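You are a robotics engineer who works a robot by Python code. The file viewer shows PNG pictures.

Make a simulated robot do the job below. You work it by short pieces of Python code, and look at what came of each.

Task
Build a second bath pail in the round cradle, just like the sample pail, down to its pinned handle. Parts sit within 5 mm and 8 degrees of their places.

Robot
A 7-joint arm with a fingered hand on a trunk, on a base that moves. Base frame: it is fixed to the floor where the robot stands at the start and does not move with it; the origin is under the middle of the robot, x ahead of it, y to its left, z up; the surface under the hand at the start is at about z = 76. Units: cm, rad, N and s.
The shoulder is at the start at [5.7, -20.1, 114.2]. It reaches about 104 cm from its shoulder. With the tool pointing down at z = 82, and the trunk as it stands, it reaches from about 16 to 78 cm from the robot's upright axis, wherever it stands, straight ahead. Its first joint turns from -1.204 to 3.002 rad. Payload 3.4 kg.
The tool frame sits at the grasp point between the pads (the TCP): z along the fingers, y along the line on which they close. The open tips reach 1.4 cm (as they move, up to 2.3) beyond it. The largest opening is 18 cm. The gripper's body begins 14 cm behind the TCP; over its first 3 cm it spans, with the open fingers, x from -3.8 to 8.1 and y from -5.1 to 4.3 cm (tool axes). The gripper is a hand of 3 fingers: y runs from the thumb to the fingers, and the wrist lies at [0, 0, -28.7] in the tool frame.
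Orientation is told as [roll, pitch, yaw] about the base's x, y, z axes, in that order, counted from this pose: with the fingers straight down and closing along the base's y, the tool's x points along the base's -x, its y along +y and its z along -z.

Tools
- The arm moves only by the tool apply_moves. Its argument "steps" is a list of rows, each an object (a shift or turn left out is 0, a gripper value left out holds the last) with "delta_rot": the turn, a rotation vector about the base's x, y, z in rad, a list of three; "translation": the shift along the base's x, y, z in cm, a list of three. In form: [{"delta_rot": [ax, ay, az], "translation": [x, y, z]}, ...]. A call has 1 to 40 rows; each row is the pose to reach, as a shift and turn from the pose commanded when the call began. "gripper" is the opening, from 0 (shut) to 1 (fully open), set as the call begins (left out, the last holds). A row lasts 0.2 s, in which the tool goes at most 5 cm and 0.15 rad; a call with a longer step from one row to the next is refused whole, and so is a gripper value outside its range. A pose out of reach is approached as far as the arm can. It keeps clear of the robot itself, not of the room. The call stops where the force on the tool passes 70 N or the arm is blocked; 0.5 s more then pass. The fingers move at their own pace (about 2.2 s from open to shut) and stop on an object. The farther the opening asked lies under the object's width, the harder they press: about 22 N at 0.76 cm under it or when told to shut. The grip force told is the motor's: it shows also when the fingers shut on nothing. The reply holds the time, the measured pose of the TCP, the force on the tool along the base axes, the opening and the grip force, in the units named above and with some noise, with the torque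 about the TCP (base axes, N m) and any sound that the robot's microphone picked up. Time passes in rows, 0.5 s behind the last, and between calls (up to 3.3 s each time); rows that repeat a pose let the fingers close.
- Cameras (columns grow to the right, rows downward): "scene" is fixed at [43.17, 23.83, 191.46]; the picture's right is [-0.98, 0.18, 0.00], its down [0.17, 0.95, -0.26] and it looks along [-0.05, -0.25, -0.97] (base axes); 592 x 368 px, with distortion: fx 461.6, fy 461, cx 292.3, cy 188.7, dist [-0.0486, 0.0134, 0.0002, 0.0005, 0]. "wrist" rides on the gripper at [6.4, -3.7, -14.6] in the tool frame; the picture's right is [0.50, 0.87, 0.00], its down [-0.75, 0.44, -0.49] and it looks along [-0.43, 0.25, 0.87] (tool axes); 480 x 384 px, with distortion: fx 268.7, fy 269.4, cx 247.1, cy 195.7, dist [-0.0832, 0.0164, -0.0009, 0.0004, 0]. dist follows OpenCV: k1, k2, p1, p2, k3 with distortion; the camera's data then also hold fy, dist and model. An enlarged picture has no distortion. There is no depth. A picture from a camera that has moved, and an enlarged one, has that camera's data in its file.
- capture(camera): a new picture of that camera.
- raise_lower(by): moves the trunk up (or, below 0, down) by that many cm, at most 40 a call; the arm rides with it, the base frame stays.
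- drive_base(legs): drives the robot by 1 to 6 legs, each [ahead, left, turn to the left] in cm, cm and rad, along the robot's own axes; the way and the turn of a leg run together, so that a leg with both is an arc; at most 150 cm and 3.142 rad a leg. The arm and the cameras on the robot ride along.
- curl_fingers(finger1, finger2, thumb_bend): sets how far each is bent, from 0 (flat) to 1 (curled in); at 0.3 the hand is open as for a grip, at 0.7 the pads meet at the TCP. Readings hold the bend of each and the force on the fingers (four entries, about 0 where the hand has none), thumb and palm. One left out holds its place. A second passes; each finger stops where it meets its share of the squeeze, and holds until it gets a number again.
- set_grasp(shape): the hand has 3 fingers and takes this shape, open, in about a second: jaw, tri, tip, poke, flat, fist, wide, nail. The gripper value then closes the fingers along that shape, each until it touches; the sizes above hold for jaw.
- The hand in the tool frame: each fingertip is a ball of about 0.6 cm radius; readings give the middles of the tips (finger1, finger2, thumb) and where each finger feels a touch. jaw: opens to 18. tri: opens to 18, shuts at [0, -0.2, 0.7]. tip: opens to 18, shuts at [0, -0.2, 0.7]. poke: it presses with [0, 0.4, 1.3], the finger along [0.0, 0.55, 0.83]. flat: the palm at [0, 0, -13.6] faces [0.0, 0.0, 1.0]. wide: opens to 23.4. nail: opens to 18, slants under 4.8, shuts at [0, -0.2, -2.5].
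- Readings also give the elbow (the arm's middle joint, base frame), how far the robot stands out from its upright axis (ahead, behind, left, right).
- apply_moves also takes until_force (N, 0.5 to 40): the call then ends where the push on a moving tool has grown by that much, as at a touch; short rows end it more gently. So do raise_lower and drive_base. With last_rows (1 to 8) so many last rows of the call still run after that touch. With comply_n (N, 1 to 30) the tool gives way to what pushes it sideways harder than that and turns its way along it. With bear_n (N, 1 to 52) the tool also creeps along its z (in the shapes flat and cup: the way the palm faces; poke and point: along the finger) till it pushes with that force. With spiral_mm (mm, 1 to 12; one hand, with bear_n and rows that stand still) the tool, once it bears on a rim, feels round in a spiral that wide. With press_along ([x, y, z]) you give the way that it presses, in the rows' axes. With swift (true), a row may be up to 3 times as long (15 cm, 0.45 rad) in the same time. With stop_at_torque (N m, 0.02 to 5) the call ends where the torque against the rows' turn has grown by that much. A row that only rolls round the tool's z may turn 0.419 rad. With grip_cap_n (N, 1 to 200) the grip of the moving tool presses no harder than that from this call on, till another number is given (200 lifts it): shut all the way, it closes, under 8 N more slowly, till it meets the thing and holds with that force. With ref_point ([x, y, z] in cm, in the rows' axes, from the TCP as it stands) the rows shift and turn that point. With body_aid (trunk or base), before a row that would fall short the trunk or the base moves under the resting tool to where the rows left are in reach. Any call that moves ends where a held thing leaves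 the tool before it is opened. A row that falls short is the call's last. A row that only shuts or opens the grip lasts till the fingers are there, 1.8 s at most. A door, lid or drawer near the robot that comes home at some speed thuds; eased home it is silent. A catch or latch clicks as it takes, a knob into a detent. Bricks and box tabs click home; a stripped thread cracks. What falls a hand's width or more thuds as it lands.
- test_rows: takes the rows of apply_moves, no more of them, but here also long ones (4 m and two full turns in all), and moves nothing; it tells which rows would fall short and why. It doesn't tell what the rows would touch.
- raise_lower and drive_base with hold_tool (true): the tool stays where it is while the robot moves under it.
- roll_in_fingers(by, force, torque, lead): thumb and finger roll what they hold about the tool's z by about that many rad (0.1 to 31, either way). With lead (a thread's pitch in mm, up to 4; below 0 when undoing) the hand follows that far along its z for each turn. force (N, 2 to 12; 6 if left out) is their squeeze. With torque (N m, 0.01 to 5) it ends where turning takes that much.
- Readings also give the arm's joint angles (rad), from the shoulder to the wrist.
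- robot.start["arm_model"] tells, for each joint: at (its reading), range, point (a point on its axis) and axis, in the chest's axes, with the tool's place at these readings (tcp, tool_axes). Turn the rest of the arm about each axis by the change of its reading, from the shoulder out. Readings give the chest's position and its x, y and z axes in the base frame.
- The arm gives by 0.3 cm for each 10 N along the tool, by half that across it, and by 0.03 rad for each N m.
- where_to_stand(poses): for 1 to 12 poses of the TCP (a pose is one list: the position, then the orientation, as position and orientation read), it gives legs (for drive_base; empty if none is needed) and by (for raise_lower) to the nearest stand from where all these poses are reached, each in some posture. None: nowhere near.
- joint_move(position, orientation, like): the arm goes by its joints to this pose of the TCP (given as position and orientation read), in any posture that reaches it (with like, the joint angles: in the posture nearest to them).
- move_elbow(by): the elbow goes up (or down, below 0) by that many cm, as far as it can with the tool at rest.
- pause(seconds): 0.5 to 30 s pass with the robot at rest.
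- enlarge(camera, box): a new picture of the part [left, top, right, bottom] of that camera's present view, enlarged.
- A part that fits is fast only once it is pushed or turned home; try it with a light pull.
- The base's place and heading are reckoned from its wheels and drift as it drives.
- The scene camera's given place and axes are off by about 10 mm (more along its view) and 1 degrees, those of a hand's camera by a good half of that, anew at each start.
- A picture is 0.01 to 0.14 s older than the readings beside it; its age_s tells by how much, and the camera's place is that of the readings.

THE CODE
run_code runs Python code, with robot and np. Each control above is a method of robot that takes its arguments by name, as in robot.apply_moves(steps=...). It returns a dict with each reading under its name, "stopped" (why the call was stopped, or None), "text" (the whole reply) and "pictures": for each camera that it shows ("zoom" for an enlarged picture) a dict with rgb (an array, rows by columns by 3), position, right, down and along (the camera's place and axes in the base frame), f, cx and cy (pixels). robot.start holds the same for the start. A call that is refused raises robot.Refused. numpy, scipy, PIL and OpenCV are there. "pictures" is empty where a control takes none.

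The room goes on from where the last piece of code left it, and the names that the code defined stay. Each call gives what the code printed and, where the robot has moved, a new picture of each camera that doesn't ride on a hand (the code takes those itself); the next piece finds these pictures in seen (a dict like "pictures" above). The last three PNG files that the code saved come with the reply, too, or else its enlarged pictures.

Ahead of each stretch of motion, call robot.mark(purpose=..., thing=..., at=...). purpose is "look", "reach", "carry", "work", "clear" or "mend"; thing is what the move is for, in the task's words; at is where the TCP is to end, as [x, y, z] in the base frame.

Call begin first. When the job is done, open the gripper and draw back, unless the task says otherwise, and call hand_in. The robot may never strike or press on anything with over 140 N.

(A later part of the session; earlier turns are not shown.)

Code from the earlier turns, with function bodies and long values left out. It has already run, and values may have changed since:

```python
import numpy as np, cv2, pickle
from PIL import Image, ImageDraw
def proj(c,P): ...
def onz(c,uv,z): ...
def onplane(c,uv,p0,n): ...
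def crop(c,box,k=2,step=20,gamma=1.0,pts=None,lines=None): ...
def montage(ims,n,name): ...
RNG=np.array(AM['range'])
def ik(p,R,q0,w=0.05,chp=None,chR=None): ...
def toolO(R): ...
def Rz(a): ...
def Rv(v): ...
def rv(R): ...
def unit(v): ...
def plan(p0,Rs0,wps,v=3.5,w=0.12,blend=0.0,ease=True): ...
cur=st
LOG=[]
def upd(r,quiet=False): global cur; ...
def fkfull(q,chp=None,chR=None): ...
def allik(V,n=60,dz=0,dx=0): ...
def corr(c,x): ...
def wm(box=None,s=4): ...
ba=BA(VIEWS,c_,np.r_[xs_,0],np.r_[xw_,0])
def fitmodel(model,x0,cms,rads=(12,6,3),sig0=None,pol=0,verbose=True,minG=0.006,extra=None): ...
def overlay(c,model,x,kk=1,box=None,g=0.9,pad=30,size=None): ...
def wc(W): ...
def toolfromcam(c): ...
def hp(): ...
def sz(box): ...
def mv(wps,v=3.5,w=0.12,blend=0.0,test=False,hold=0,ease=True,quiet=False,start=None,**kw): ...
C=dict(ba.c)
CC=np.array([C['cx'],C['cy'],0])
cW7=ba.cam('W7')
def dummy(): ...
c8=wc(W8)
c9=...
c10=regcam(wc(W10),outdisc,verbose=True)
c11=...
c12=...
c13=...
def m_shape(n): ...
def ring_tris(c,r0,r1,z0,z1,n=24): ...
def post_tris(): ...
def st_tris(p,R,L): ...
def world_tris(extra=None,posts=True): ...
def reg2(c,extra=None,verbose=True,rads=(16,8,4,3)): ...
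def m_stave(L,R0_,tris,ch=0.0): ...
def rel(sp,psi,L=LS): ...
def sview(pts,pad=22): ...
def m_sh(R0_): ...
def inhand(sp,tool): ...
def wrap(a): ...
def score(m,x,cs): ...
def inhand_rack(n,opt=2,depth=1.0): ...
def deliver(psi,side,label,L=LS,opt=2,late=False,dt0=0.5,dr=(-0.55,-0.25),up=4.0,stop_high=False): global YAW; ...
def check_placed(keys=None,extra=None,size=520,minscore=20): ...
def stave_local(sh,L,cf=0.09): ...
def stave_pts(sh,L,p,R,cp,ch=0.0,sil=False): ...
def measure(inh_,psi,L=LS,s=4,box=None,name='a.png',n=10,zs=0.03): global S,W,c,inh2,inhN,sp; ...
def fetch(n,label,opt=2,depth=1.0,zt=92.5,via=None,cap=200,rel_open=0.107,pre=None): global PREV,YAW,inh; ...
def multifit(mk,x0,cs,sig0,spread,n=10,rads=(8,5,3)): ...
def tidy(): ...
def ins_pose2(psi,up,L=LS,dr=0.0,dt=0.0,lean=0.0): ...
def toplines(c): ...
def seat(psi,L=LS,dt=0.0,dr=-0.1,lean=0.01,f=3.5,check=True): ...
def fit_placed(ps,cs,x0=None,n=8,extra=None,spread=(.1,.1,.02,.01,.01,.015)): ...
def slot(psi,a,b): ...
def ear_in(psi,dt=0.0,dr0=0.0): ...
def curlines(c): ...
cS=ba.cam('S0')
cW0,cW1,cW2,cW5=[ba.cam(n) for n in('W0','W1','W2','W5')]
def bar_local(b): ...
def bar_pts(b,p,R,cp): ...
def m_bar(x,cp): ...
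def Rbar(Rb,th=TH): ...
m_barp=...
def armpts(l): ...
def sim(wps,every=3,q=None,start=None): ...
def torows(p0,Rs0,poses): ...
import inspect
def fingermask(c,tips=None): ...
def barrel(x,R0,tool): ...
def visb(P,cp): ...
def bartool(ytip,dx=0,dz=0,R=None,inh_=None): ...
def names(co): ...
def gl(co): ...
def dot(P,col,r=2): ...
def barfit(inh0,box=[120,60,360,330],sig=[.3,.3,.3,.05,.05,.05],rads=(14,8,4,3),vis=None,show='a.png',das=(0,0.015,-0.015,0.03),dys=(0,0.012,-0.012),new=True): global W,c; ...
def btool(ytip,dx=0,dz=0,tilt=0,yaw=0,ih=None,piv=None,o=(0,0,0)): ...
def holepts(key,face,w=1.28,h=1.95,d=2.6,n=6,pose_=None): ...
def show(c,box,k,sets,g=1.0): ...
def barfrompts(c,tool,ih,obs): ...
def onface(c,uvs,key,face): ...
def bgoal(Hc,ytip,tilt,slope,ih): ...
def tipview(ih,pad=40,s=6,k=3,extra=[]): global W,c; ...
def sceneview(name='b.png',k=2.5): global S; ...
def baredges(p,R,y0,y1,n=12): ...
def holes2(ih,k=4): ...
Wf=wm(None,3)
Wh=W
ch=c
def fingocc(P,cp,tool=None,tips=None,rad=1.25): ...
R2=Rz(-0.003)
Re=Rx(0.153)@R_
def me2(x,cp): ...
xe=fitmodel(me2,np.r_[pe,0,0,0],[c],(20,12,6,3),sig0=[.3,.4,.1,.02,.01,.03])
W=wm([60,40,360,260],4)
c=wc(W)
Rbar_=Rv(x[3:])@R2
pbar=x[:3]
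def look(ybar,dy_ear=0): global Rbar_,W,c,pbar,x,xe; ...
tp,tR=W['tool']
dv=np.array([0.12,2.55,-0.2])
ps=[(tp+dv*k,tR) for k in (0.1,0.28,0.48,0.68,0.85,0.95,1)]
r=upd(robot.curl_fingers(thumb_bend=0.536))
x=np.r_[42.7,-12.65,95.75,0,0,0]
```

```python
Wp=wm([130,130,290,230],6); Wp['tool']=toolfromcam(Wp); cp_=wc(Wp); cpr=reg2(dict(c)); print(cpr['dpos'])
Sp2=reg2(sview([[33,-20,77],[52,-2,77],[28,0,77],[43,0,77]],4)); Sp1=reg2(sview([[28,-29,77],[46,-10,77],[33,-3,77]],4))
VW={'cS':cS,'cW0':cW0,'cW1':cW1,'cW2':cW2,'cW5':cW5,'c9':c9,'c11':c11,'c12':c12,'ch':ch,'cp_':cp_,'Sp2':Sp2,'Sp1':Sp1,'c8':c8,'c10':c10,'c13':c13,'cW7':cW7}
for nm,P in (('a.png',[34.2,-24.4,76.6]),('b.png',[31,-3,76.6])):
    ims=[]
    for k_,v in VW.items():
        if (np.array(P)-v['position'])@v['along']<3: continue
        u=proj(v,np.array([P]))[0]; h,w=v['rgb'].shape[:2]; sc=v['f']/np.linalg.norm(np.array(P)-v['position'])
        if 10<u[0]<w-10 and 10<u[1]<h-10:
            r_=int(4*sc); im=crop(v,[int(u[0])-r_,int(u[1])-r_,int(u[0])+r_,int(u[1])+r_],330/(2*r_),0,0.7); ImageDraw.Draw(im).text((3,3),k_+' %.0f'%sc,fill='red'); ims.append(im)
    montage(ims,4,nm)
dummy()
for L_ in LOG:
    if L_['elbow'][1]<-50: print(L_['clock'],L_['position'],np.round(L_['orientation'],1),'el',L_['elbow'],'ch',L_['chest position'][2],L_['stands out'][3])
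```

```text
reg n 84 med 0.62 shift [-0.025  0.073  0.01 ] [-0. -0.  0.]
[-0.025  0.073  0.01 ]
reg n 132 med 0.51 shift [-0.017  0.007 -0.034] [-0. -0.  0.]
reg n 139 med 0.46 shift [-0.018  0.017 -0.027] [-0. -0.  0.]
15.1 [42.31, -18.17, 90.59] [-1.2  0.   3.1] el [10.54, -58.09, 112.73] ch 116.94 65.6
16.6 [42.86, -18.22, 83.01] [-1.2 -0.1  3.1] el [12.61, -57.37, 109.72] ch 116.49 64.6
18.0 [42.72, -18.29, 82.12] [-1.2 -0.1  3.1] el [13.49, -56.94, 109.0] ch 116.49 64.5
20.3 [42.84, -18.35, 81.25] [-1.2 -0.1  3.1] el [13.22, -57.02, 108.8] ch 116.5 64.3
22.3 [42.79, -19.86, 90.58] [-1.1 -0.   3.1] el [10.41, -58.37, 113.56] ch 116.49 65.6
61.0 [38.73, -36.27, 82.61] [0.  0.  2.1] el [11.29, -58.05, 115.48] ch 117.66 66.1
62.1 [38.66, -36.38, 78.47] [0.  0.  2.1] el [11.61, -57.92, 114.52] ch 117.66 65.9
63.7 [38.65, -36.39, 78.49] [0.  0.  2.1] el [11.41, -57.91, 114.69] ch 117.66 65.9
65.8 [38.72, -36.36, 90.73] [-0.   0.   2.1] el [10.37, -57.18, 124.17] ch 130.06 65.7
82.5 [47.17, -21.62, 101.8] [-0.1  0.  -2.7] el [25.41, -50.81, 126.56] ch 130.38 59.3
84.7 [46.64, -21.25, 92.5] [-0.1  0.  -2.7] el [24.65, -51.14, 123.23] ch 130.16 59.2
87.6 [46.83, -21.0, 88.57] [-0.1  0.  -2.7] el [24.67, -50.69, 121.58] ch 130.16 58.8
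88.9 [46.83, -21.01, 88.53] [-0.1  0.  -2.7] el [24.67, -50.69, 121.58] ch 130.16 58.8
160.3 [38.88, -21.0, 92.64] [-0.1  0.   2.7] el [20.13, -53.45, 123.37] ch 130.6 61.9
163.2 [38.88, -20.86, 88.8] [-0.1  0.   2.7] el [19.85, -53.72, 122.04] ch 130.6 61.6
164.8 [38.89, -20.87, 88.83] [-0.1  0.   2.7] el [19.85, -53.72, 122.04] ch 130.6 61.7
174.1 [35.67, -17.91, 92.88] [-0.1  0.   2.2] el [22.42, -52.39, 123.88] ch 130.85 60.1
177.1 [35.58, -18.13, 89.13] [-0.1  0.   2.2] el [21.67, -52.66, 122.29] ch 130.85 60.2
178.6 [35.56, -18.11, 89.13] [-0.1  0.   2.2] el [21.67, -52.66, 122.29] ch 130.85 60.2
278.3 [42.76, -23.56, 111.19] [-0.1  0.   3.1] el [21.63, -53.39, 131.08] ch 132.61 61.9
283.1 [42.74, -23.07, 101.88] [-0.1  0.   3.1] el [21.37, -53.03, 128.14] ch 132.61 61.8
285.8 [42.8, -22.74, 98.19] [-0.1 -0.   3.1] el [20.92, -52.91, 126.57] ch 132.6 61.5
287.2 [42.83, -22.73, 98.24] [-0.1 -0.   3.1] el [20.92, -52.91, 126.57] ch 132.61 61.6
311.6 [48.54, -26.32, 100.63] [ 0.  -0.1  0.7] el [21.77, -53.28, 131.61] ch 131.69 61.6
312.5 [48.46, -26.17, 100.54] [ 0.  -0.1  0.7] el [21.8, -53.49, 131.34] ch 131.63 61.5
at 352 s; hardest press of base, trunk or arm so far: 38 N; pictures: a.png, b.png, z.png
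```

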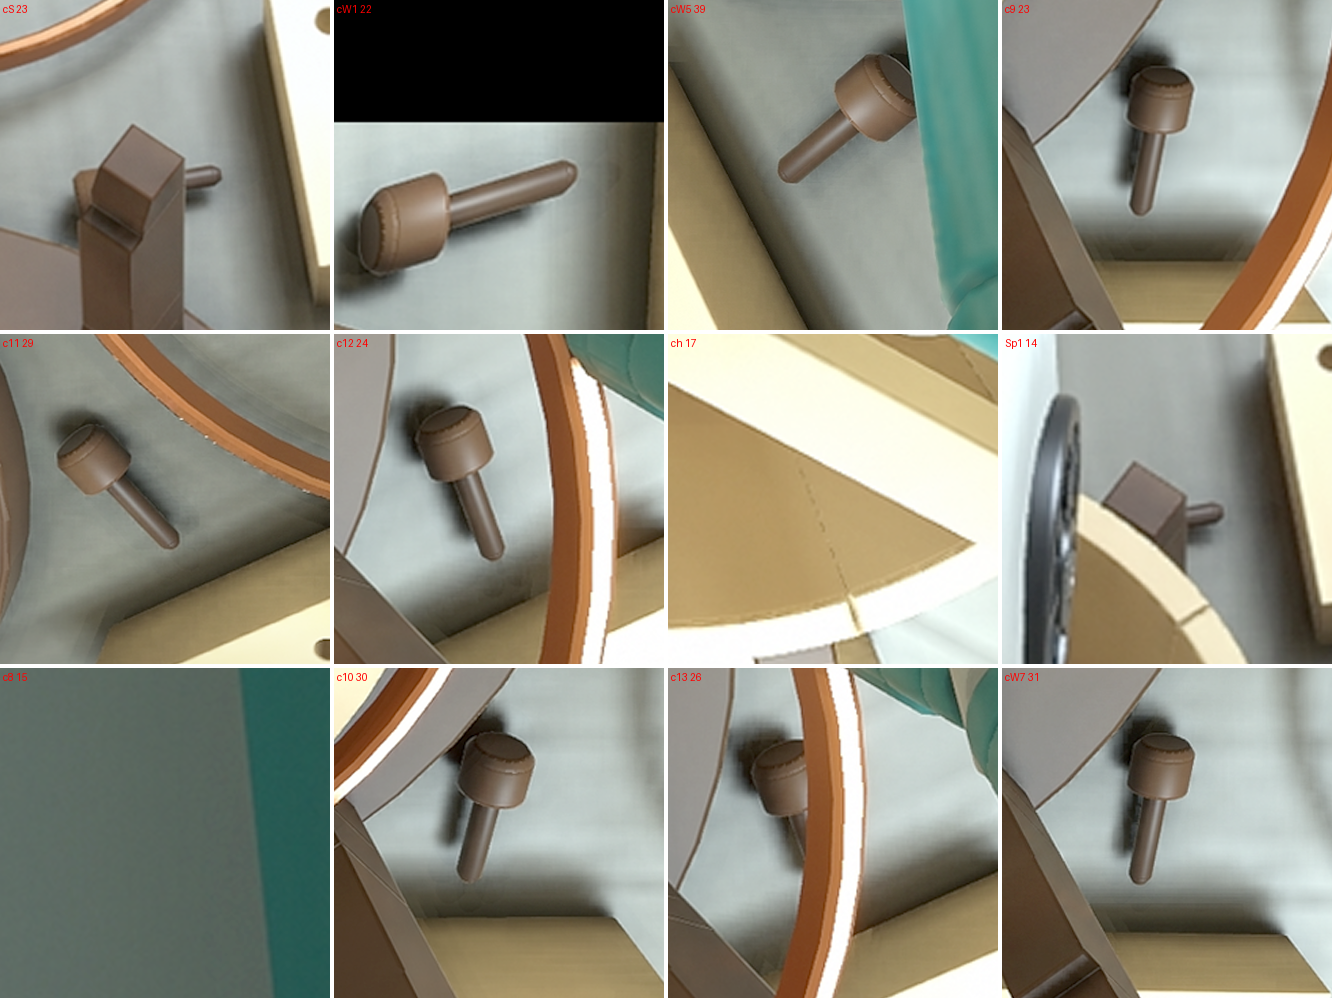

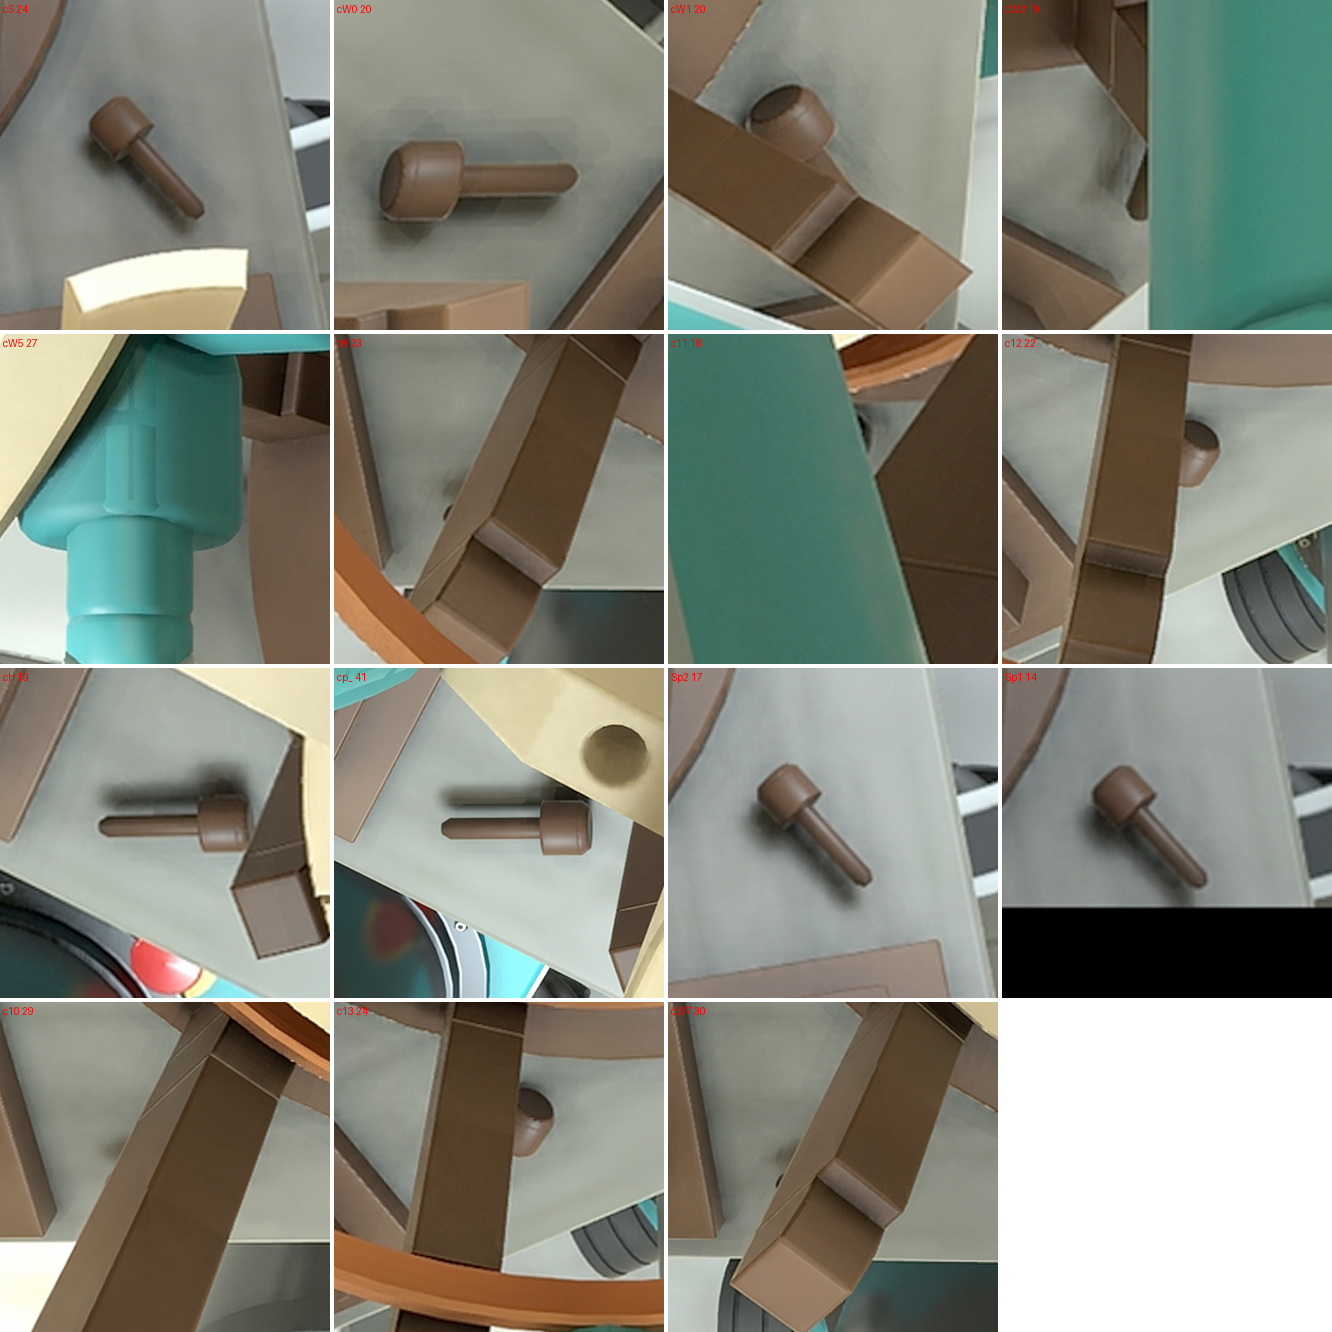

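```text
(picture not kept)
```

```python
PIN=dict(R=0.67,H=1.3,ch=0.2,r=0.27,L=2.55,tc=0.28,rt=0.12)
def pin_pts(o,d,cp,b=None):
    b=b or PIN; d=unit(d); v=o-cp; vp=v-(v@d)*d; dist=np.linalg.norm(vp); e2=vp/dist; e1=np.cross(d,e2); P=[];T=[];V=[]
    for r_,s0,s1,n in ((b['R'],-b['H']+b['ch']+0.12,-0.12,5),(b['r'],0.55,b['L']-b['tc']-0.1,8)):
        k=r_/dist
        for sg in (-1,1):
            for s_ in np.linspace(s0,s1,n): P.append(o+s_*d+r_*(sg*np.sqrt(1-k*k)*e1-k*e2)); T.append(d); V.append(True)
    sc=(cp-o)@d
    for r_,s_,kind in ((b['R'],0.0,'u'),(b['R']-b['ch']*0.8,-b['H'],'t'),(b['rt'],b['L'],'e')):
        for a in np.linspace(0,2*np.pi,16 if kind!='e' else 8,endpoint=False):
            n_=np.cos(a)*e1+np.sin(a)*e2; P.append(o+s_*d+r_*n_); T.append(np.cross(d,n_)); near=np.sin(a)<-0.15
            if kind=='u': V.append(near or (sc>0 and abs(np.cos(a))>0.6))
            elif kind=='t': V.append((near if sc>s_ else (np.sin(a)>0.15)) and abs(np.sin(a))>0.3)
            else: V.append((np.sin(a)<-0.5) if sc<s_ else (np.sin(a)>0.5))
    return np.array(P),np.array(T),np.array(V)
def ddir(az,el): return np.array([np.cos(az)*np.cos(el),np.sin(az)*np.cos(el),np.sin(el)])
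def m_pin(shape=False):
    def m(x,cp):
        b=dict(PIN,R=x[5],H=x[6],r=x[7],L=x[8]) if shape else PIN
        return pin_pts(x[:3],ddir(x[3],x[4]),cp,b)
    return m
ims=[]; RES={}
for nm,x0,vs in (('p1',[34.55,-24.4,76.62,np.pi+0.05,0],['cW1','c9','c11','c12','c10','cW7']),('p2',[31.55,-3.55,76.62,2.15,0],['cS','cW0','ch','cp_','Sp2'])):
    for k_ in vs:
        v=VW[k_]; x0_=np.r_[x0,PIN['R'],PIN['H'],PIN['r'],PIN['L']]; sc=v['f']/np.linalg.norm(np.array(x0[:3])-v['position'])
        xx=multifit(lambda:m_pin(True),x0_,[v],[.4,.4,.01,.2,.02,.04,.1,.03,.1],np.array([.25,.25,0,.1,0,0,0,0,0]),n=7,rads=(int(0.3*sc),int(0.2*sc)+1,3))
        RES[nm,k_]=xx; print(nm,k_,xx.round(3)); ims.append(overlay(v,m_pin(True),xx,size=330,g=0.7,pad=int(sc*0.8)))
montage(ims,4,'a.png'); dummy()
```

```text
scores [24, 24, 24, 22, 20, 19]
p1 cW1 [ 34.651 -23.949  76.62    3.154   0.006   0.638   1.379   0.255   2.588]
  scores [17, 17, 17, 16, 15, 14]
p1 c9 [ 34.246 -24.504  76.62    3.147  -0.004   0.662   1.385   0.272   2.534]
  scores [20, 20, 20, 17, 17, 17]
p1 c11 [ 34.379 -24.393  76.62    3.176   0.004   0.594   1.292   0.289   2.615]
  scores [16, 16, 15, 15, 15, 15]
p1 c12 [ 34.471 -23.924  76.62    3.131   0.009   0.649   1.555   0.263   2.73 ]
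  scores [30, 30, 30, 29, 25, 21]
p1 c10 [ 35.4   -23.917  76.619   3.167  -0.016   0.647   1.096   0.247   2.434]
  scores [28, 20, 20, 20, 19, 19]
p1 cW7 [ 35.419 -23.921  76.62    3.163  -0.003   0.647   1.051   0.239   2.453]
  scores [38, 38, 38, 38, 38, 35]
p2 cS [31.677 -3.721 76.62   2.121  0.016  0.642  1.08   0.25   2.4  ]
  scores [32, 32, 32, 32, 32, 32]
p2 cW0 [31.717 -3.765 76.62   2.108 -0.003  0.648  1.025  0.252  2.437]
  scores [33, 33, 33, 33, 33, 33]
p2 ch [31.671 -3.629 76.62   2.126 -0.011  0.654  1.058  0.249  2.392]
  scores [37, 37, 36, 36, 36, 36]
p2 cp_ [31.687 -3.841 76.62   2.12  -0.006  0.652  1.088  0.252  2.417]
  scores [38, 38, 38, 38, 38, 38]
p2 Sp2 [31.68  -3.702 76.62   2.119  0.01   0.639  1.078  0.254  2.398]
at 352 s; hardest press of base, trunk or arm so far: 38 N; pictures: a.png, z.png
```

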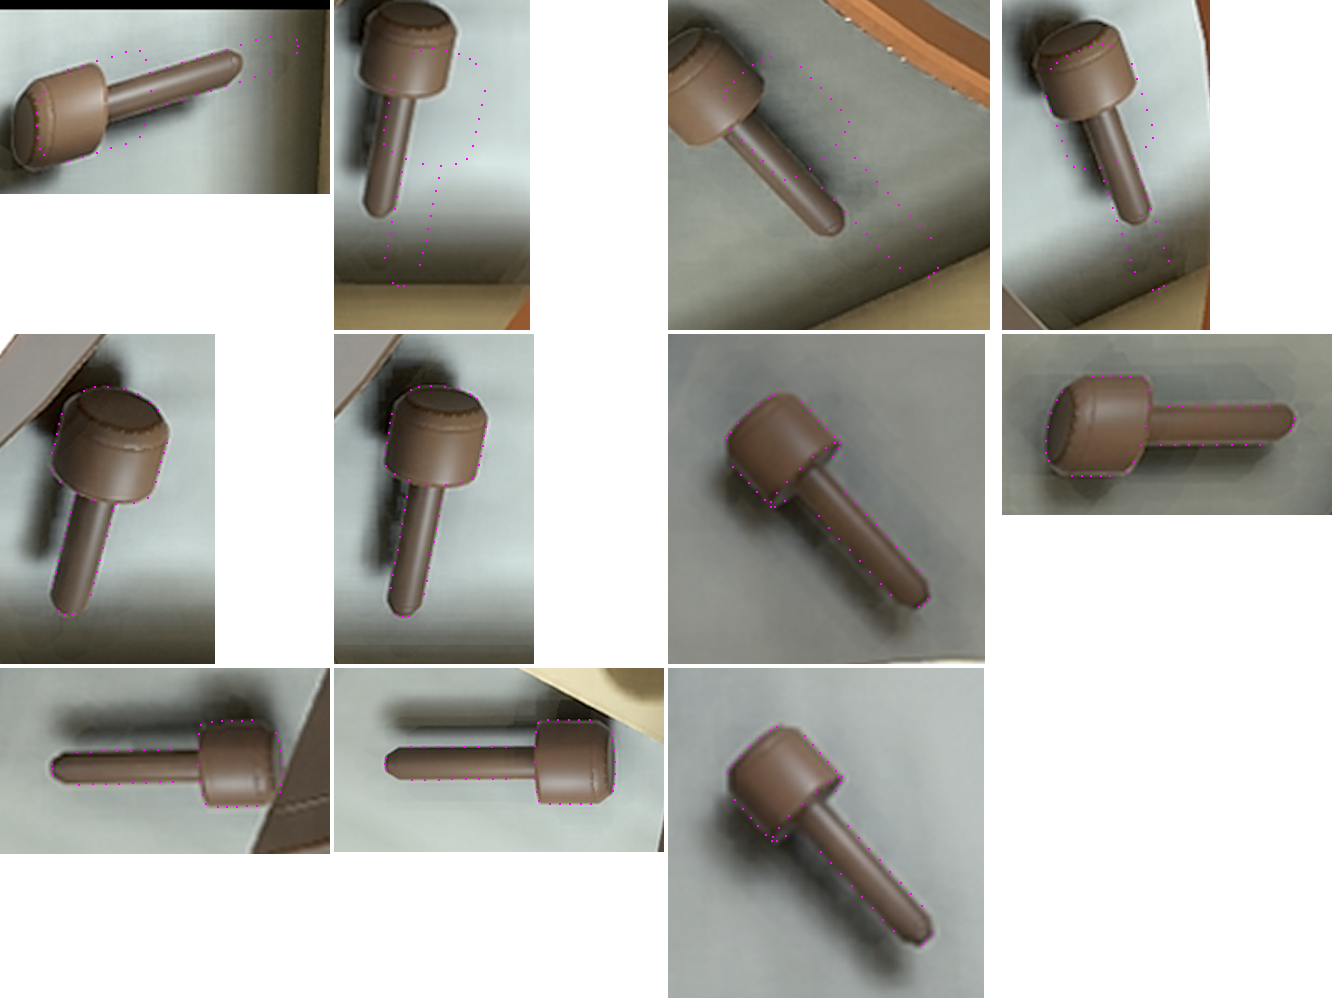

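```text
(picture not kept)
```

```python
PIN=dict(R=0.65,H=1.09,ch=0.2,r=0.25,L=2.41,tc=0.25,rt=0.11)
PIN1=(np.array([35.41,-23.92,76.61]),ddir(3.165,0)); PIN2=(np.array([31.68,-3.72,76.61]),ddir(2.119,0))
def toolcam(Wm):
    tp,tR=toolfromcam(Wm); cc=dict(wc(Wm)); cc['position']=tR.T@(np.array(cc['position'])-tp)
    for k_ in('right','down','along'): cc[k_]=tR.T@np.array(cc[k_])
    return cc
tf=toolcam(Wf); th_=toolcam(Wh); print(tf['position'],tf['f'])
def kn(cc,uv,o,off):
    o=np.r_[o,0]; n=np.cross([0,0,1.],o); n*=np.sign(n@cc['position']); P=onplane(cc,uv,n*off,n); return np.round([P@o,P[2],cc['f']/((P-cc['position'])@cc['along'])],2)
for off in (0.5,0.7,0.9):
    print(off,'closed thumb(1.69) mid',kn(tf,(322,585),(0,-1),off),'f1(0.38) mid',kn(tf,(1157,622),(0.866,0.5),off),'dist',kn(tf,(942,543),(0.866,0.5),off*0.75),'| f1(1.72) mid',kn(th_,(1253,595),(0.866,0.5),off),'dist',kn(th_,(1015,508),(0.866,0.5),off*0.75),'thumb(9.9) mid',kn(th_,(88,543),(0,-1),off))
print(C)
z=sz([215,90,335,215]); Image.fromarray(z['rgb']).resize((1184,746),Image.LANCZOS).save('a.png'); dummy()
```

```text
[  6.25   -3.772 -14.788] 806.8971437169417
0.5 closed thumb(1.69) mid [ 6.35 -6.84 92.71] f1(0.38) mid [ 5.04 -6.38 84.98] dist [ 3.1  -1.22 55.6 ] | f1(1.72) mid [ 6.03 -6.67 89.56] dist [ 4.49 -1.3  57.19] thumb(9.9) mid [  8.03  -7.75 107.77]
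0.7 closed thumb(1.69) mid [ 6.26 -7.11 96.05] f1(0.38) mid [ 4.99 -6.66 87.96] dist [ 3.11 -1.56 57.02] | f1(1.72) mid [ 5.94 -6.94 92.7 ] dist [ 4.46 -1.64 58.65] thumb(9.9) mid [  7.88  -7.99 111.65]
0.9 closed thumb(1.69) mid [ 6.17 -7.39 99.64] f1(0.38) mid [ 4.94 -6.95 91.16] dist [ 3.12 -1.9  58.52] | f1(1.72) mid [ 5.86 -7.22 96.08] dist [ 4.44 -1.98 60.19] thumb(9.9) mid [  7.73  -8.24 115.83]
{'cx': np.float64(42.75478443755889), 'cy': np.float64(-12.72335400735115), 'phi': np.float64(0.7783490795143141), 'Rb': np.float64(11.399040929730496), 'zb': np.float64(77.22439795129522), 'Rr': np.float64(6.707505924618009), 'zr': np.float64(77.82948959670284), 'Rp': np.float64(3.772080256147063), 'zp': np.float64(79.13344929099244), 'hw': np.float64(0.6933481676471576), 'r1': np.float64(8.178955881105555), 'z1': np.float64(78.73215846138814), 'r2': np.float64(8.605885013291301), 'r3': np.float64(8.77911109733209), 'z2': np.float64(80.07708016987044), 'z3': np.float64(86.15583974026787), 'r4': np.float64(9.263345486478315), 'r5': np.float64(9.606199781540116), 'z4': np.float64(87.55884922689249), 'r6': np.float64(10.813521086233546)}
at 352 s; hardest press of base, trunk or arm so far: 38 N; pictures: a.png, z.png
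```

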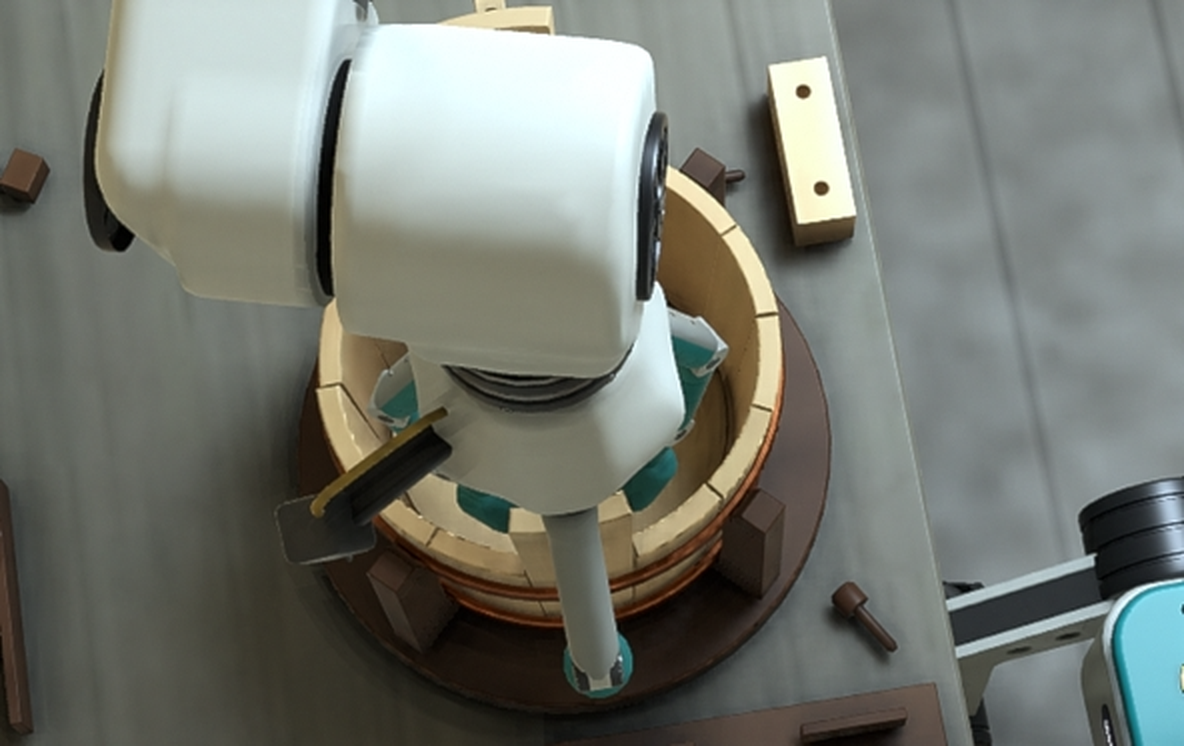

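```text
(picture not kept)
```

```python
def Rpin(d,al,side=-1):
    """pair pinch; pin axis d (toward the tip) horizontal, tool leaning al toward the head; side=-1: thumb on the shaft side"""
    d=unit(d); z_=np.cos(al)*np.array([0,0,-1.])+np.sin(al)*d; y_=side*(np.cos(al)*d+np.sin(al)*np.array([0,0,1.])); return np.c_[np.cross(y_,z_),y_,z_]
def Rins(out,til):
    """pin down, wrist (and thumb) on the side 'out', tilted til from upright"""
    o=unit(out); z_=np.cos(til)*np.array([0,0,-1.])-np.sin(til)*o; y_=-np.cos(til)*o+np.sin(til)*np.array([0,0,1.]); return np.c_[np.cross(y_,z_),y_,z_]
PP=np.array([0,0.72,0.73])
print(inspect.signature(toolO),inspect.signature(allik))
for nm,h,o in (('pin2',[42.8,-2.05,97.3],[0,1,0]),('pin1',[42.65,-23.4,97.3],[0,-1,0])):
    for til in (0.7,0.785):
        R_=Rins(o,til); p_=np.array(h)-R_@PP
        print(nm,til,p_.round(1),np.round(toolO(R_),2),robot.where_to_stand(poses=[[float(v) for v in np.r_[p_,toolO(R_)]],[float(v) for v in np.r_[p_+[0,0,5],toolO(R_)]]])['text'].split('\n')[0])
        for dz in (-10,0,12):
            chp=np.array(cur['chest position'])+[0,0,dz]; chR=np.array(cur['chest axes']).T; sols=[]
            rg=np.random.default_rng(0)
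            for i in range(14):
                q0=np.array([1.5,0.3,-1.7,1.5,-1.6,1.6,0])+rg.normal(size=7)*[.6,.5,.5,.3,.5,.2,1.5]; q0=np.clip(q0,RNG[:,0]+.02,RNG[:,1]-.02)
                q,e=ik(p_,R_,q0,chp=chp,chR=chR)
                if e<0.2: sols.append((fkfull(q,chp,chR)[0][3].round(0),q.round(2)))
            sols.sort(key=lambda s_:s_[0][2])
            for s_ in sols[::max(1,len(sols)//4)]: print('   dz',dz,'el',*s_)
```

```text
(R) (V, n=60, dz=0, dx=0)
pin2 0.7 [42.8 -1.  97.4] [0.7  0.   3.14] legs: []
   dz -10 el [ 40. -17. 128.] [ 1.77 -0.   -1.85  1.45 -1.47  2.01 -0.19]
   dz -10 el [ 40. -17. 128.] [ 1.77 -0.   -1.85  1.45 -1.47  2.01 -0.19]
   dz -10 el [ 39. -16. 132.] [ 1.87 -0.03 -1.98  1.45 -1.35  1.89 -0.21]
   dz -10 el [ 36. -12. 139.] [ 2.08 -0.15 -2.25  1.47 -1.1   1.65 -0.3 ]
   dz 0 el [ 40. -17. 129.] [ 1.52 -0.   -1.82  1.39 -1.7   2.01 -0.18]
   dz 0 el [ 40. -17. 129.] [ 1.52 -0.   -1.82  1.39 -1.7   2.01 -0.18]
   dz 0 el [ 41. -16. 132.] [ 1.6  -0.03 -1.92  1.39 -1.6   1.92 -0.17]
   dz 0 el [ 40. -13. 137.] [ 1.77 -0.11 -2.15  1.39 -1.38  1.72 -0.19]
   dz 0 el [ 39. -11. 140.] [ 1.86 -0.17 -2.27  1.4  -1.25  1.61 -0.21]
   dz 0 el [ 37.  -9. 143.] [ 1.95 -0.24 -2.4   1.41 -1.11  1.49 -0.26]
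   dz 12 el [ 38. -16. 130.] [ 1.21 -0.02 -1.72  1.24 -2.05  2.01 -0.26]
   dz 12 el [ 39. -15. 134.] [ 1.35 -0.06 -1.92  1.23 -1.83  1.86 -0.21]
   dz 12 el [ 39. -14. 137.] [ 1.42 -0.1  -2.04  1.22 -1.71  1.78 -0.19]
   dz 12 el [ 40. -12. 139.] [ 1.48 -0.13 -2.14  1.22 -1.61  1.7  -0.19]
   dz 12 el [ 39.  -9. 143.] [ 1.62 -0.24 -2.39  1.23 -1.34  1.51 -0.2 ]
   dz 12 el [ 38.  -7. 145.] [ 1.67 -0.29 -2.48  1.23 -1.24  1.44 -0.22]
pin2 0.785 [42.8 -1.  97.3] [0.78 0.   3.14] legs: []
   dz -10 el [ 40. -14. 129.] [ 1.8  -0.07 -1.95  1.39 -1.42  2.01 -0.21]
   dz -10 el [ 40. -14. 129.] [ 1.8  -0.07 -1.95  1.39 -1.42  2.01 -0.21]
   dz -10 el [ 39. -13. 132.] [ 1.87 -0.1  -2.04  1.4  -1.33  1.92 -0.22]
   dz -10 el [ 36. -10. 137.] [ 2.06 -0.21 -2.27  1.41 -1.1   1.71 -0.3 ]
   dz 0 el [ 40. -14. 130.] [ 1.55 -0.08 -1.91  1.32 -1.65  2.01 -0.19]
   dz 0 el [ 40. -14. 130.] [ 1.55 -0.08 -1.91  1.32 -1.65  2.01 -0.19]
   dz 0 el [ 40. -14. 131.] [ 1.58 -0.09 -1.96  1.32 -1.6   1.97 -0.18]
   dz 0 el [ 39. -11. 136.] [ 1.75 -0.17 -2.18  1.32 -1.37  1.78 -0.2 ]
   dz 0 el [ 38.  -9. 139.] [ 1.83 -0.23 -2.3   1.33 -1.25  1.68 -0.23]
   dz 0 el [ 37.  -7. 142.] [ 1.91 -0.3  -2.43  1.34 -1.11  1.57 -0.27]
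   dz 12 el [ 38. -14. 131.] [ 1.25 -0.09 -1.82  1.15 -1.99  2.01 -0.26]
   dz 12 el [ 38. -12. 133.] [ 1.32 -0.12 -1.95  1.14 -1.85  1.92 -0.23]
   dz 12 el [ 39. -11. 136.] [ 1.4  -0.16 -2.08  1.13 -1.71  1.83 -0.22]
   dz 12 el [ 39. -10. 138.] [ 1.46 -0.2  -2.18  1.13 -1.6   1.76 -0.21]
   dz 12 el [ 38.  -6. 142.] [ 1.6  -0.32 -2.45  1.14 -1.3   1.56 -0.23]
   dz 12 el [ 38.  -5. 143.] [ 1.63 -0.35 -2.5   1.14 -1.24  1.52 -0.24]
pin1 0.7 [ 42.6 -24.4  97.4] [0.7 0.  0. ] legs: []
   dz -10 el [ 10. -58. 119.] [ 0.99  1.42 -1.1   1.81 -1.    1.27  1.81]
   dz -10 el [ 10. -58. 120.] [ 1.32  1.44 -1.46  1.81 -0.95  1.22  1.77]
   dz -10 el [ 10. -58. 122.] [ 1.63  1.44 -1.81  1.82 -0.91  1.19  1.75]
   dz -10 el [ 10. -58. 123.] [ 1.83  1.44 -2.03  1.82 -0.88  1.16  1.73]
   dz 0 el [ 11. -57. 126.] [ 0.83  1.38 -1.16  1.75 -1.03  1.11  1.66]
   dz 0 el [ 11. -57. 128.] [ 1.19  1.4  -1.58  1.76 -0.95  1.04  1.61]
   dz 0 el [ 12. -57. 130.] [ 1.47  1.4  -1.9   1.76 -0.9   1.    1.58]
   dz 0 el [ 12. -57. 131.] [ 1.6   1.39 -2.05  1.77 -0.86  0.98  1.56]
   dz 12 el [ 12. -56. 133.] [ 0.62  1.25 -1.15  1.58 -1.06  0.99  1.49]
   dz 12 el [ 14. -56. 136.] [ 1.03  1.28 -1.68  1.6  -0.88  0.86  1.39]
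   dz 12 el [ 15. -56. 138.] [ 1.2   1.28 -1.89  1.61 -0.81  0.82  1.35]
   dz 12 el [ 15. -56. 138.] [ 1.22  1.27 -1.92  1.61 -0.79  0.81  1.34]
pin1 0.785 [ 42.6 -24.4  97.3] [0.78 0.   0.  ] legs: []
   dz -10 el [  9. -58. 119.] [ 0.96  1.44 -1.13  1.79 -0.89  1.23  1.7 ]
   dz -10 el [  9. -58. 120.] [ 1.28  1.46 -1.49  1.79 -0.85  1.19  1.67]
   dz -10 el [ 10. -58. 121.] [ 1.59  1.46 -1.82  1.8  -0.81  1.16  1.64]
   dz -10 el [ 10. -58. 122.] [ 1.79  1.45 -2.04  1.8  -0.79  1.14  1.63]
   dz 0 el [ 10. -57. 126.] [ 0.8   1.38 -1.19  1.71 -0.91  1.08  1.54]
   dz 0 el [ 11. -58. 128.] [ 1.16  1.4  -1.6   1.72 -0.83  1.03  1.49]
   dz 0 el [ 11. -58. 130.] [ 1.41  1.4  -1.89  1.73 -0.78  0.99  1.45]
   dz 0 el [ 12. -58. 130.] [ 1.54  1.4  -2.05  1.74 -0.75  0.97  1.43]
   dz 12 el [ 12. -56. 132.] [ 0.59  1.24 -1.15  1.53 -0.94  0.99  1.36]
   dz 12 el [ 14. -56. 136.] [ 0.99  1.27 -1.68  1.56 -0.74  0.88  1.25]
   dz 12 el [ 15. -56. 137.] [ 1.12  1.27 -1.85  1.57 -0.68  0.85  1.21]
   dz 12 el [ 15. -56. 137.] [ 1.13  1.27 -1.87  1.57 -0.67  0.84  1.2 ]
at 352 s; hardest press of base, trunk or arm so far: 38 N; pictures: scene
```

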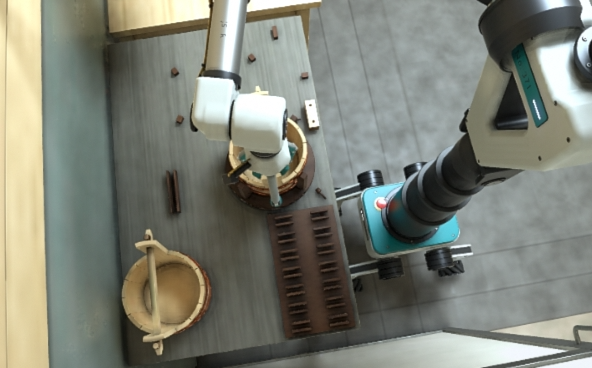

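```python
for uv_,zz in [((535,428),76.6),((665,409),76.6),((767,67),79),((826,57),79),((853,216),79),((793,224),79)][:2]: pass
s0=corr(dict(robot.capture(camera='scene')['pictures']['scene']),ba.xs)
print('rack',[onz(z,np.array(u)/2,76.6).round(2) for u in [(934,685),(700,719)]],'rail',[onz(z,np.array(u)/2,78.4).round(2) for u in [(802,724),(905,709)]],'block',[onz(z,np.array(u)/2,78.9).round(2) for u in [(767,67),(826,57),(853,216),(793,224)]],onz(z,np.array((797,246))/2,75.96).round(2))
def sdbox(P,lo,hi):
    d=np.maximum(np.array(lo)-P,P-np.array(hi)); return np.linalg.norm(np.maximum(d,0),axis=1)+np.minimum(d.max(1),0)
def sdcyl(P,r,z0,z1,cen=CC):
    d=np.c_[np.hypot(P[:,0]-cen[0],P[:,1]-cen[1])-r,np.maximum(z0-P[:,2],P[:,2]-z1)]; return np.linalg.norm(np.maximum(d,0),axis=1)+np.minimum(d.max(1),0)
def obst(P,table=True):
    O={'base':sdcyl(P,11.4,70,77.22),'pail':sdcyl(P,np.clip(7.97+0.087*(P[:,2]-77.2),7.9,9.05),77,89.3),'hoop':sdcyl(P,9.28,86.1,87.1),
       'ear2':sdbox(P,[40.75,-4.3,88],[44.95,-2.8,98.75]),'ear1':sdbox(P,[40.65,-22.65,88],[44.85,-21.1,98.75]),'bar':sdbox(P,[42.1,-25.25,95.05],[43.4,-0.2,96.7]),
       'rack':sdbox(P,[28.9,-0.05,70],[45.7,30,76.7]),'rails':np.minimum(sdbox(P,[30.6,1.0,70],[35.2,29,78.9]),sdbox(P,[39.5,1.0,70],[44.2,29,78.9])),'block':sdbox(P,[28.2,-28.2,70],[30.9,-20.6,79.0]),
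       'sample':np.minimum(sdcyl(P,9.4,70,88.2,(70,17)),sdbox(P,[67.5,4,70],[72.5,30,97.6])),'stand':sdbox(P,[66,-15,70],[69.5,-5,79]),'screen':39.8-P[:,1]}
    for k_ in range(4):
        Q=(P-np.r_[CC[:2],0])@Rz(C['phi']+k_*np.pi/2); O['post%d'%k_]=sdbox(Q,[8.2,-0.7,70],[10.82,0.7,87.56])
    O['small']=np.min([sdbox(P,[a-1,b-1,70],[a+1,b+1,77.2]) for a,b in [(64,-29.2),(52,-35.5),(64,-43.6),(48,-51),(36,-52),(29.3,-36),(43,-28),(43,-44)]],0)
    if table: O['table']=P[:,2]-75.96
    return O
FO=np.array([(0.866,0.5,0),(-0.866,0.5,0),(0,-1,0)])
def handpts(rhos):
    P=[];Rr=[];N=[]
    for i,(o,rho) in enumerate(zip(FO,rhos)):
        an=np.radians(50-2.2*max(rho-1,0)); t=o*rho+[0,0,0.73]; dj=t+3.55*(o*np.sin(an)-[0,0,np.cos(an)]); mj=o*(4.72+0.72*rho if rho<2 else 6.16+0.23*(rho-2))+[0,0,-6.7-0.13*rho]; bj=o*3.2+[0,0,-15]
        for A,B,r0,r1,n in ((t,dj,0.62,0.68,8),(dj,mj,0.68,0.9,9),(mj,bj,0.9,1.0,9)):
            for s_ in np.linspace(0,1,n): P.append(A+(B-A)*s_); Rr.append(r0+(r1-r0)*s_); N.append('f%d'%i)
    for zz in (-17,-20,-24,-28.7): P.append([0,0,zz]); Rr.append(5.0 if zz>-28 else 5.5); N.append('palm')
    for a in np.linspace(0,6.28,12): P.append([3.6*np.cos(a),3.6*np.sin(a),-15.3]); Rr.append(1.4); N.append('palm')
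    P+= [[6.6,-3.8,-15.3],[5,-2.9,-17]]; Rr+=[2.0,1.5]; N+=['cam','cam']
    return np.array(P,float),np.array(Rr),np.array(N)
def clear(p,R,rhos,table=False,n=4,skip=()):
    P,Rr,N=handpts(rhos); O=obst(p+P@R.T,table); out=sorted([(round(float((d-Rr).min()),2),k_,str(N[(d-Rr).argmin()])) for k_,d in O.items() if k_ not in skip]); return out[:n]
o,d=PIN2
for dy in (0,0.1,0.2):
    for al in (0,0.1,0.18):
        for rt_ in (3.1,4.3,5.0):
            R_=Rpin(Rz(dy)@d,al); p_=o-0.45*d+[0,0,0.2]-R_@PP; print(dy,al,rt_,clear(p_,R_,(2.1,2.1,rt_),n=3),'thumb z',(p_+R_@[0,-rt_,0.75])[2].round(2))
dummy()
```

```text
rack [array([29.07,  0.1 , 76.6 ]), array([38.99, -0.13, 76.6 ])] rail [array([34.94,  1.17, 78.4 ]), array([30.66,  1.27, 78.4 ])] block [array([ 31.29, -27.77,  78.9 ]), array([ 28.67, -27.8 ,  78.9 ]), array([ 28.86, -20.28,  78.9 ]), array([ 31.47, -20.36,  78.9 ])] [ 31.18 -20.48  75.96]
0 0 3.1 [(0.04, 'rack', 'f2'), (0.42, 'base', 'f0'), (0.48, 'post1', 'f0')] thumb z 76.79
0 0 4.3 [(-0.51, 'rack', 'f2'), (0.42, 'base', 'f0'), (0.48, 'post1', 'f0')] thumb z 76.79
0 0 5.0 [(-0.51, 'rack', 'f2'), (0.42, 'base', 'f0'), (0.48, 'post1', 'f0')] thumb z 76.79
0 0.1 3.1 [(-0.16, 'hoop', 'f0'), (0.26, 'post1', 'f0'), (0.29, 'base', 'f0')] thumb z 77.17
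0 0.1 4.3 [(-0.16, 'hoop', 'f0'), (-0.01, 'rack', 'f2'), (0.26, 'post1', 'f0')] thumb z 77.29
0 0.1 5.0 [(-0.16, 'hoop', 'f0'), (0.06, 'rack', 'f2'), (0.26, 'post1', 'f0')] thumb z 77.36
0 0.18 3.1 [(-0.91, 'hoop', 'f0'), (-0.6, 'pail', 'f0'), (-0.06, 'post1', 'f0')] thumb z 77.47
0 0.18 4.3 [(-0.91, 'hoop', 'f0'), (-0.6, 'pail', 'f0'), (-0.06, 'post1', 'f0')] thumb z 77.69
0 0.18 5.0 [(-0.91, 'hoop', 'f0'), (-0.6, 'pail', 'f0'), (-0.06, 'post1', 'f0')] thumb z 77.81
0.1 0 3.1 [(0.23, 'rack', 'f2'), (0.65, 'base', 'f0'), (0.85, 'post1', 'f0')] thumb z 76.79
0.1 0 4.3 [(-0.5, 'rack', 'f2'), (0.65, 'base', 'f0'), (0.85, 'post1', 'f0')] thumb z 76.79
0.1 0 5.0 [(-0.17, 'rack', 'f2'), (0.65, 'base', 'f0'), (0.85, 'post1', 'f0')] thumb z 76.79
0.1 0.1 3.1 [(0.33, 'hoop', 'f0'), (0.52, 'base', 'f0'), (0.52, 'rack', 'f2')] thumb z 77.17
0.1 0.1 4.3 [(-0.0, 'rack', 'f2'), (0.33, 'hoop', 'f0'), (0.52, 'base', 'f0')] thumb z 77.29
0.1 0.1 5.0 [(0.18, 'rack', 'f2'), (0.33, 'hoop', 'f0'), (0.52, 'base', 'f0')] thumb z 77.36
0.1 0.18 3.1 [(-0.46, 'hoop', 'f0'), (-0.24, 'pail', 'f0'), (0.33, 'post1', 'f0')] thumb z 77.47
0.1 0.18 4.3 [(-0.46, 'hoop', 'f0'), (-0.24, 'pail', 'f0'), (0.33, 'post1', 'f0')] thumb z 77.69
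0.1 0.18 5.0 [(-0.46, 'hoop', 'f0'), (-0.24, 'pail', 'f0'), (0.33, 'post1', 'f0')] thumb z 77.81
0.2 0 3.1 [(0.46, 'rack', 'f2'), (0.9, 'base', 'f0'), (1.21, 'post1', 'f0')] thumb z 76.79
0.2 0 4.3 [(-0.06, 'rack', 'f2'), (0.9, 'base', 'f0'), (1.21, 'post1', 'f0')] thumb z 76.79
0.2 0 5.0 [(0.26, 'rack', 'f2'), (0.9, 'base', 'f0'), (1.21, 'post1', 'f0')] thumb z 76.79
0.2 0.1 3.1 [(0.73, 'rack', 'f2'), (0.75, 'base', 'f0'), (0.82, 'post1', 'f0')] thumb z 77.17
0.2 0.1 4.3 [(0.2, 'rack', 'f2'), (0.75, 'base', 'f0'), (0.82, 'post1', 'f0')] thumb z 77.29
0.2 0.1 5.0 [(0.48, 'rack', 'f2'), (0.75, 'base', 'f0'), (0.82, 'post1', 'f0')] thumb z 77.36
0.2 0.18 3.1 [(0.04, 'hoop', 'f0'), (0.17, 'pail', 'f0'), (0.61, 'base', 'f0')] thumb z 77.47
0.2 0.18 4.3 [(0.04, 'hoop', 'f0'), (0.17, 'pail', 'f0'), (0.53, 'rack', 'f2')] thumb z 77.69
0.2 0.18 5.0 [(0.04, 'hoop', 'f0'), (0.17, 'pail', 'f0'), (0.61, 'base', 'f0')] thumb z 77.81
at 352 s; hardest press of base, trunk or arm so far: 38 N; pictures: z.png
```

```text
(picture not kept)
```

```python
_ob=obst
def obst(P,table=True):
    O=_ob(P,table); O['block']=sdbox(P,[28.6,-27.9,70],[31.4,-20.3,79.0]); return O
def pathclear(wps,rhos,start=None,table=False,skip=(),n=4,v=0.7,blend=0.8,first=0):
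    p0,R0_=start or hp(); out={}
    for i,(p,R) in enumerate(plan(p0,R0_,wps,v,0.04,blend,False)):
        if i<first: continue
        for d_,k_,f_ in clear(p,R,rhos,table,20,skip):
            if k_ not in out or d_<out[k_][0]: out[k_]=(d_,k_,f_,i,p.round(1).tolist())
    return sorted(out.values())[:n]
o,d=PIN2; Rg2=Rpin(Rz(0.18)@d,0.1); G2=(o-0.45*d+[0,0,0.2]-Rg2@PP,Rg2); rh=(2.1,2.1,5.6)
print(G2[0],clear(*G2,rh))
tl=hp(); Hv=(G2[0]+[-0.5,0.4,3.6],Rg2)
wps=[(tl[0]+[0,0,5.2],tl[1]),(np.array([35.5,-1.5,101.]),Rv(0.6*rv(Rg2@tl[1].T))@tl[1]),(Hv[0]+[-0.8,1.0,12],Rg2),Hv]
print(pathclear(wps,rh,first=8)); sim(wps,4)
if mv(wps,v=3.2,blend=0.8,test=True):
    robot.mark(purpose='clear',thing='handle bar',at=[float(v) for v in wps[0][0]])
    r=upd(robot.curl_fingers(finger1=0.637,finger2=0.637,thumb_bend=0.48)); print(r['fingertips'])
    robot.mark(purpose='reach',thing='first pin',at=[float(v) for v in G2[0]])
    r=mv(wps,v=3.2,blend=0.8); print(r['fingertips'])
    W=wm([120,40,360,260],5); W['tool']=toolfromcam(W); c=wc(W); Image.fromarray(W['rgb']).save('a.png'); sceneview()
```

```text
[31.486 -3.624 77.608] [(0.7, 'base', 'f0'), (0.74, 'hoop', 'f0'), (0.77, 'post1', 'f0'), (0.77, 'rack', 'f2')]
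[(1.17, 'ear2', 'f0', 13, [38.6, -2.5, 101.3]), (1.45, 'post1', 'f0', 49, [31.0, -3.2, 81.2]), (1.46, 'hoop', 'f0', 49, [31.0, -3.2, 81.2]), (1.63, 'pail', 'f0', 49, [31.0, -3.2, 81.2])]
0 [43. -4. 99.] el [ 36. -38. 133.] j5 [ 42. -29. 131.] fe [ 49.  -6. 127.] q [ 1.6  0.6 -1.8  1.9 -1.6  1.4 -0.3] 0.0
4 [ 36.  -2. 100.] el [ 36. -39. 134.] j5 [ 40. -28. 132.] fe [ 43.  -4. 129.] q [ 1.6  0.6 -1.7  2.  -1.5  1.4 -0.6] 0.0
8 [31. -3. 87.] el [ 35. -39. 126.] j5 [ 39. -28. 122.] fe [ 39.  -5. 115.] q [ 1.4  0.6 -1.9  2.1 -1.8  1.2 -0.8] 0.0
10 [31. -3. 81.] el [ 35. -38. 123.] j5 [ 38. -28. 118.] fe [ 39.  -6. 109.] q [ 1.3  0.6 -1.9  2.  -1.9  1.1 -0.8] 0.0
13 every row is in reach
t=353.2 p [42.92, -3.85, 96.5] o [0.0, -0.004, -3.137] F [0.38, -0.2, -0.08] M [0.01, 0.02, -0.03] w 5.36 ff [0.0, 0.0, 0.0, 0.0, 0.0, 0.0]  
    hardest press of base, trunk or arm so far 38 N
    stops so far 1
[[1.9, 1.14, 0.68], [-1.89, 1.11, 0.71], [-0.01, -5.53, 0.79]]
t=356.4 p [31.04, -3.5, 81.07] o [-0.098, 0.0, -2.418] F [-0.6, 0.7, -2.3] M [-0.02, 0.01, -0.01] w 5.36 ff [0.0, 0.0, 0.0, 0.0, 0.0, 0.1]  
    hardest press of base, trunk or arm so far 38 N
    stops so far 1
[[1.9, 1.14, 0.68], [-1.89, 1.11, 0.71], [-0.01, -5.53, 0.79]]
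reg n 131 med 0.6 shift [-0.011 -0.009 -0.003] [ 0.  0. -0.]
at 356 s; hardest press of base, trunk or arm so far: 38 N; pictures: scene, a.png, b.png, z.png
```

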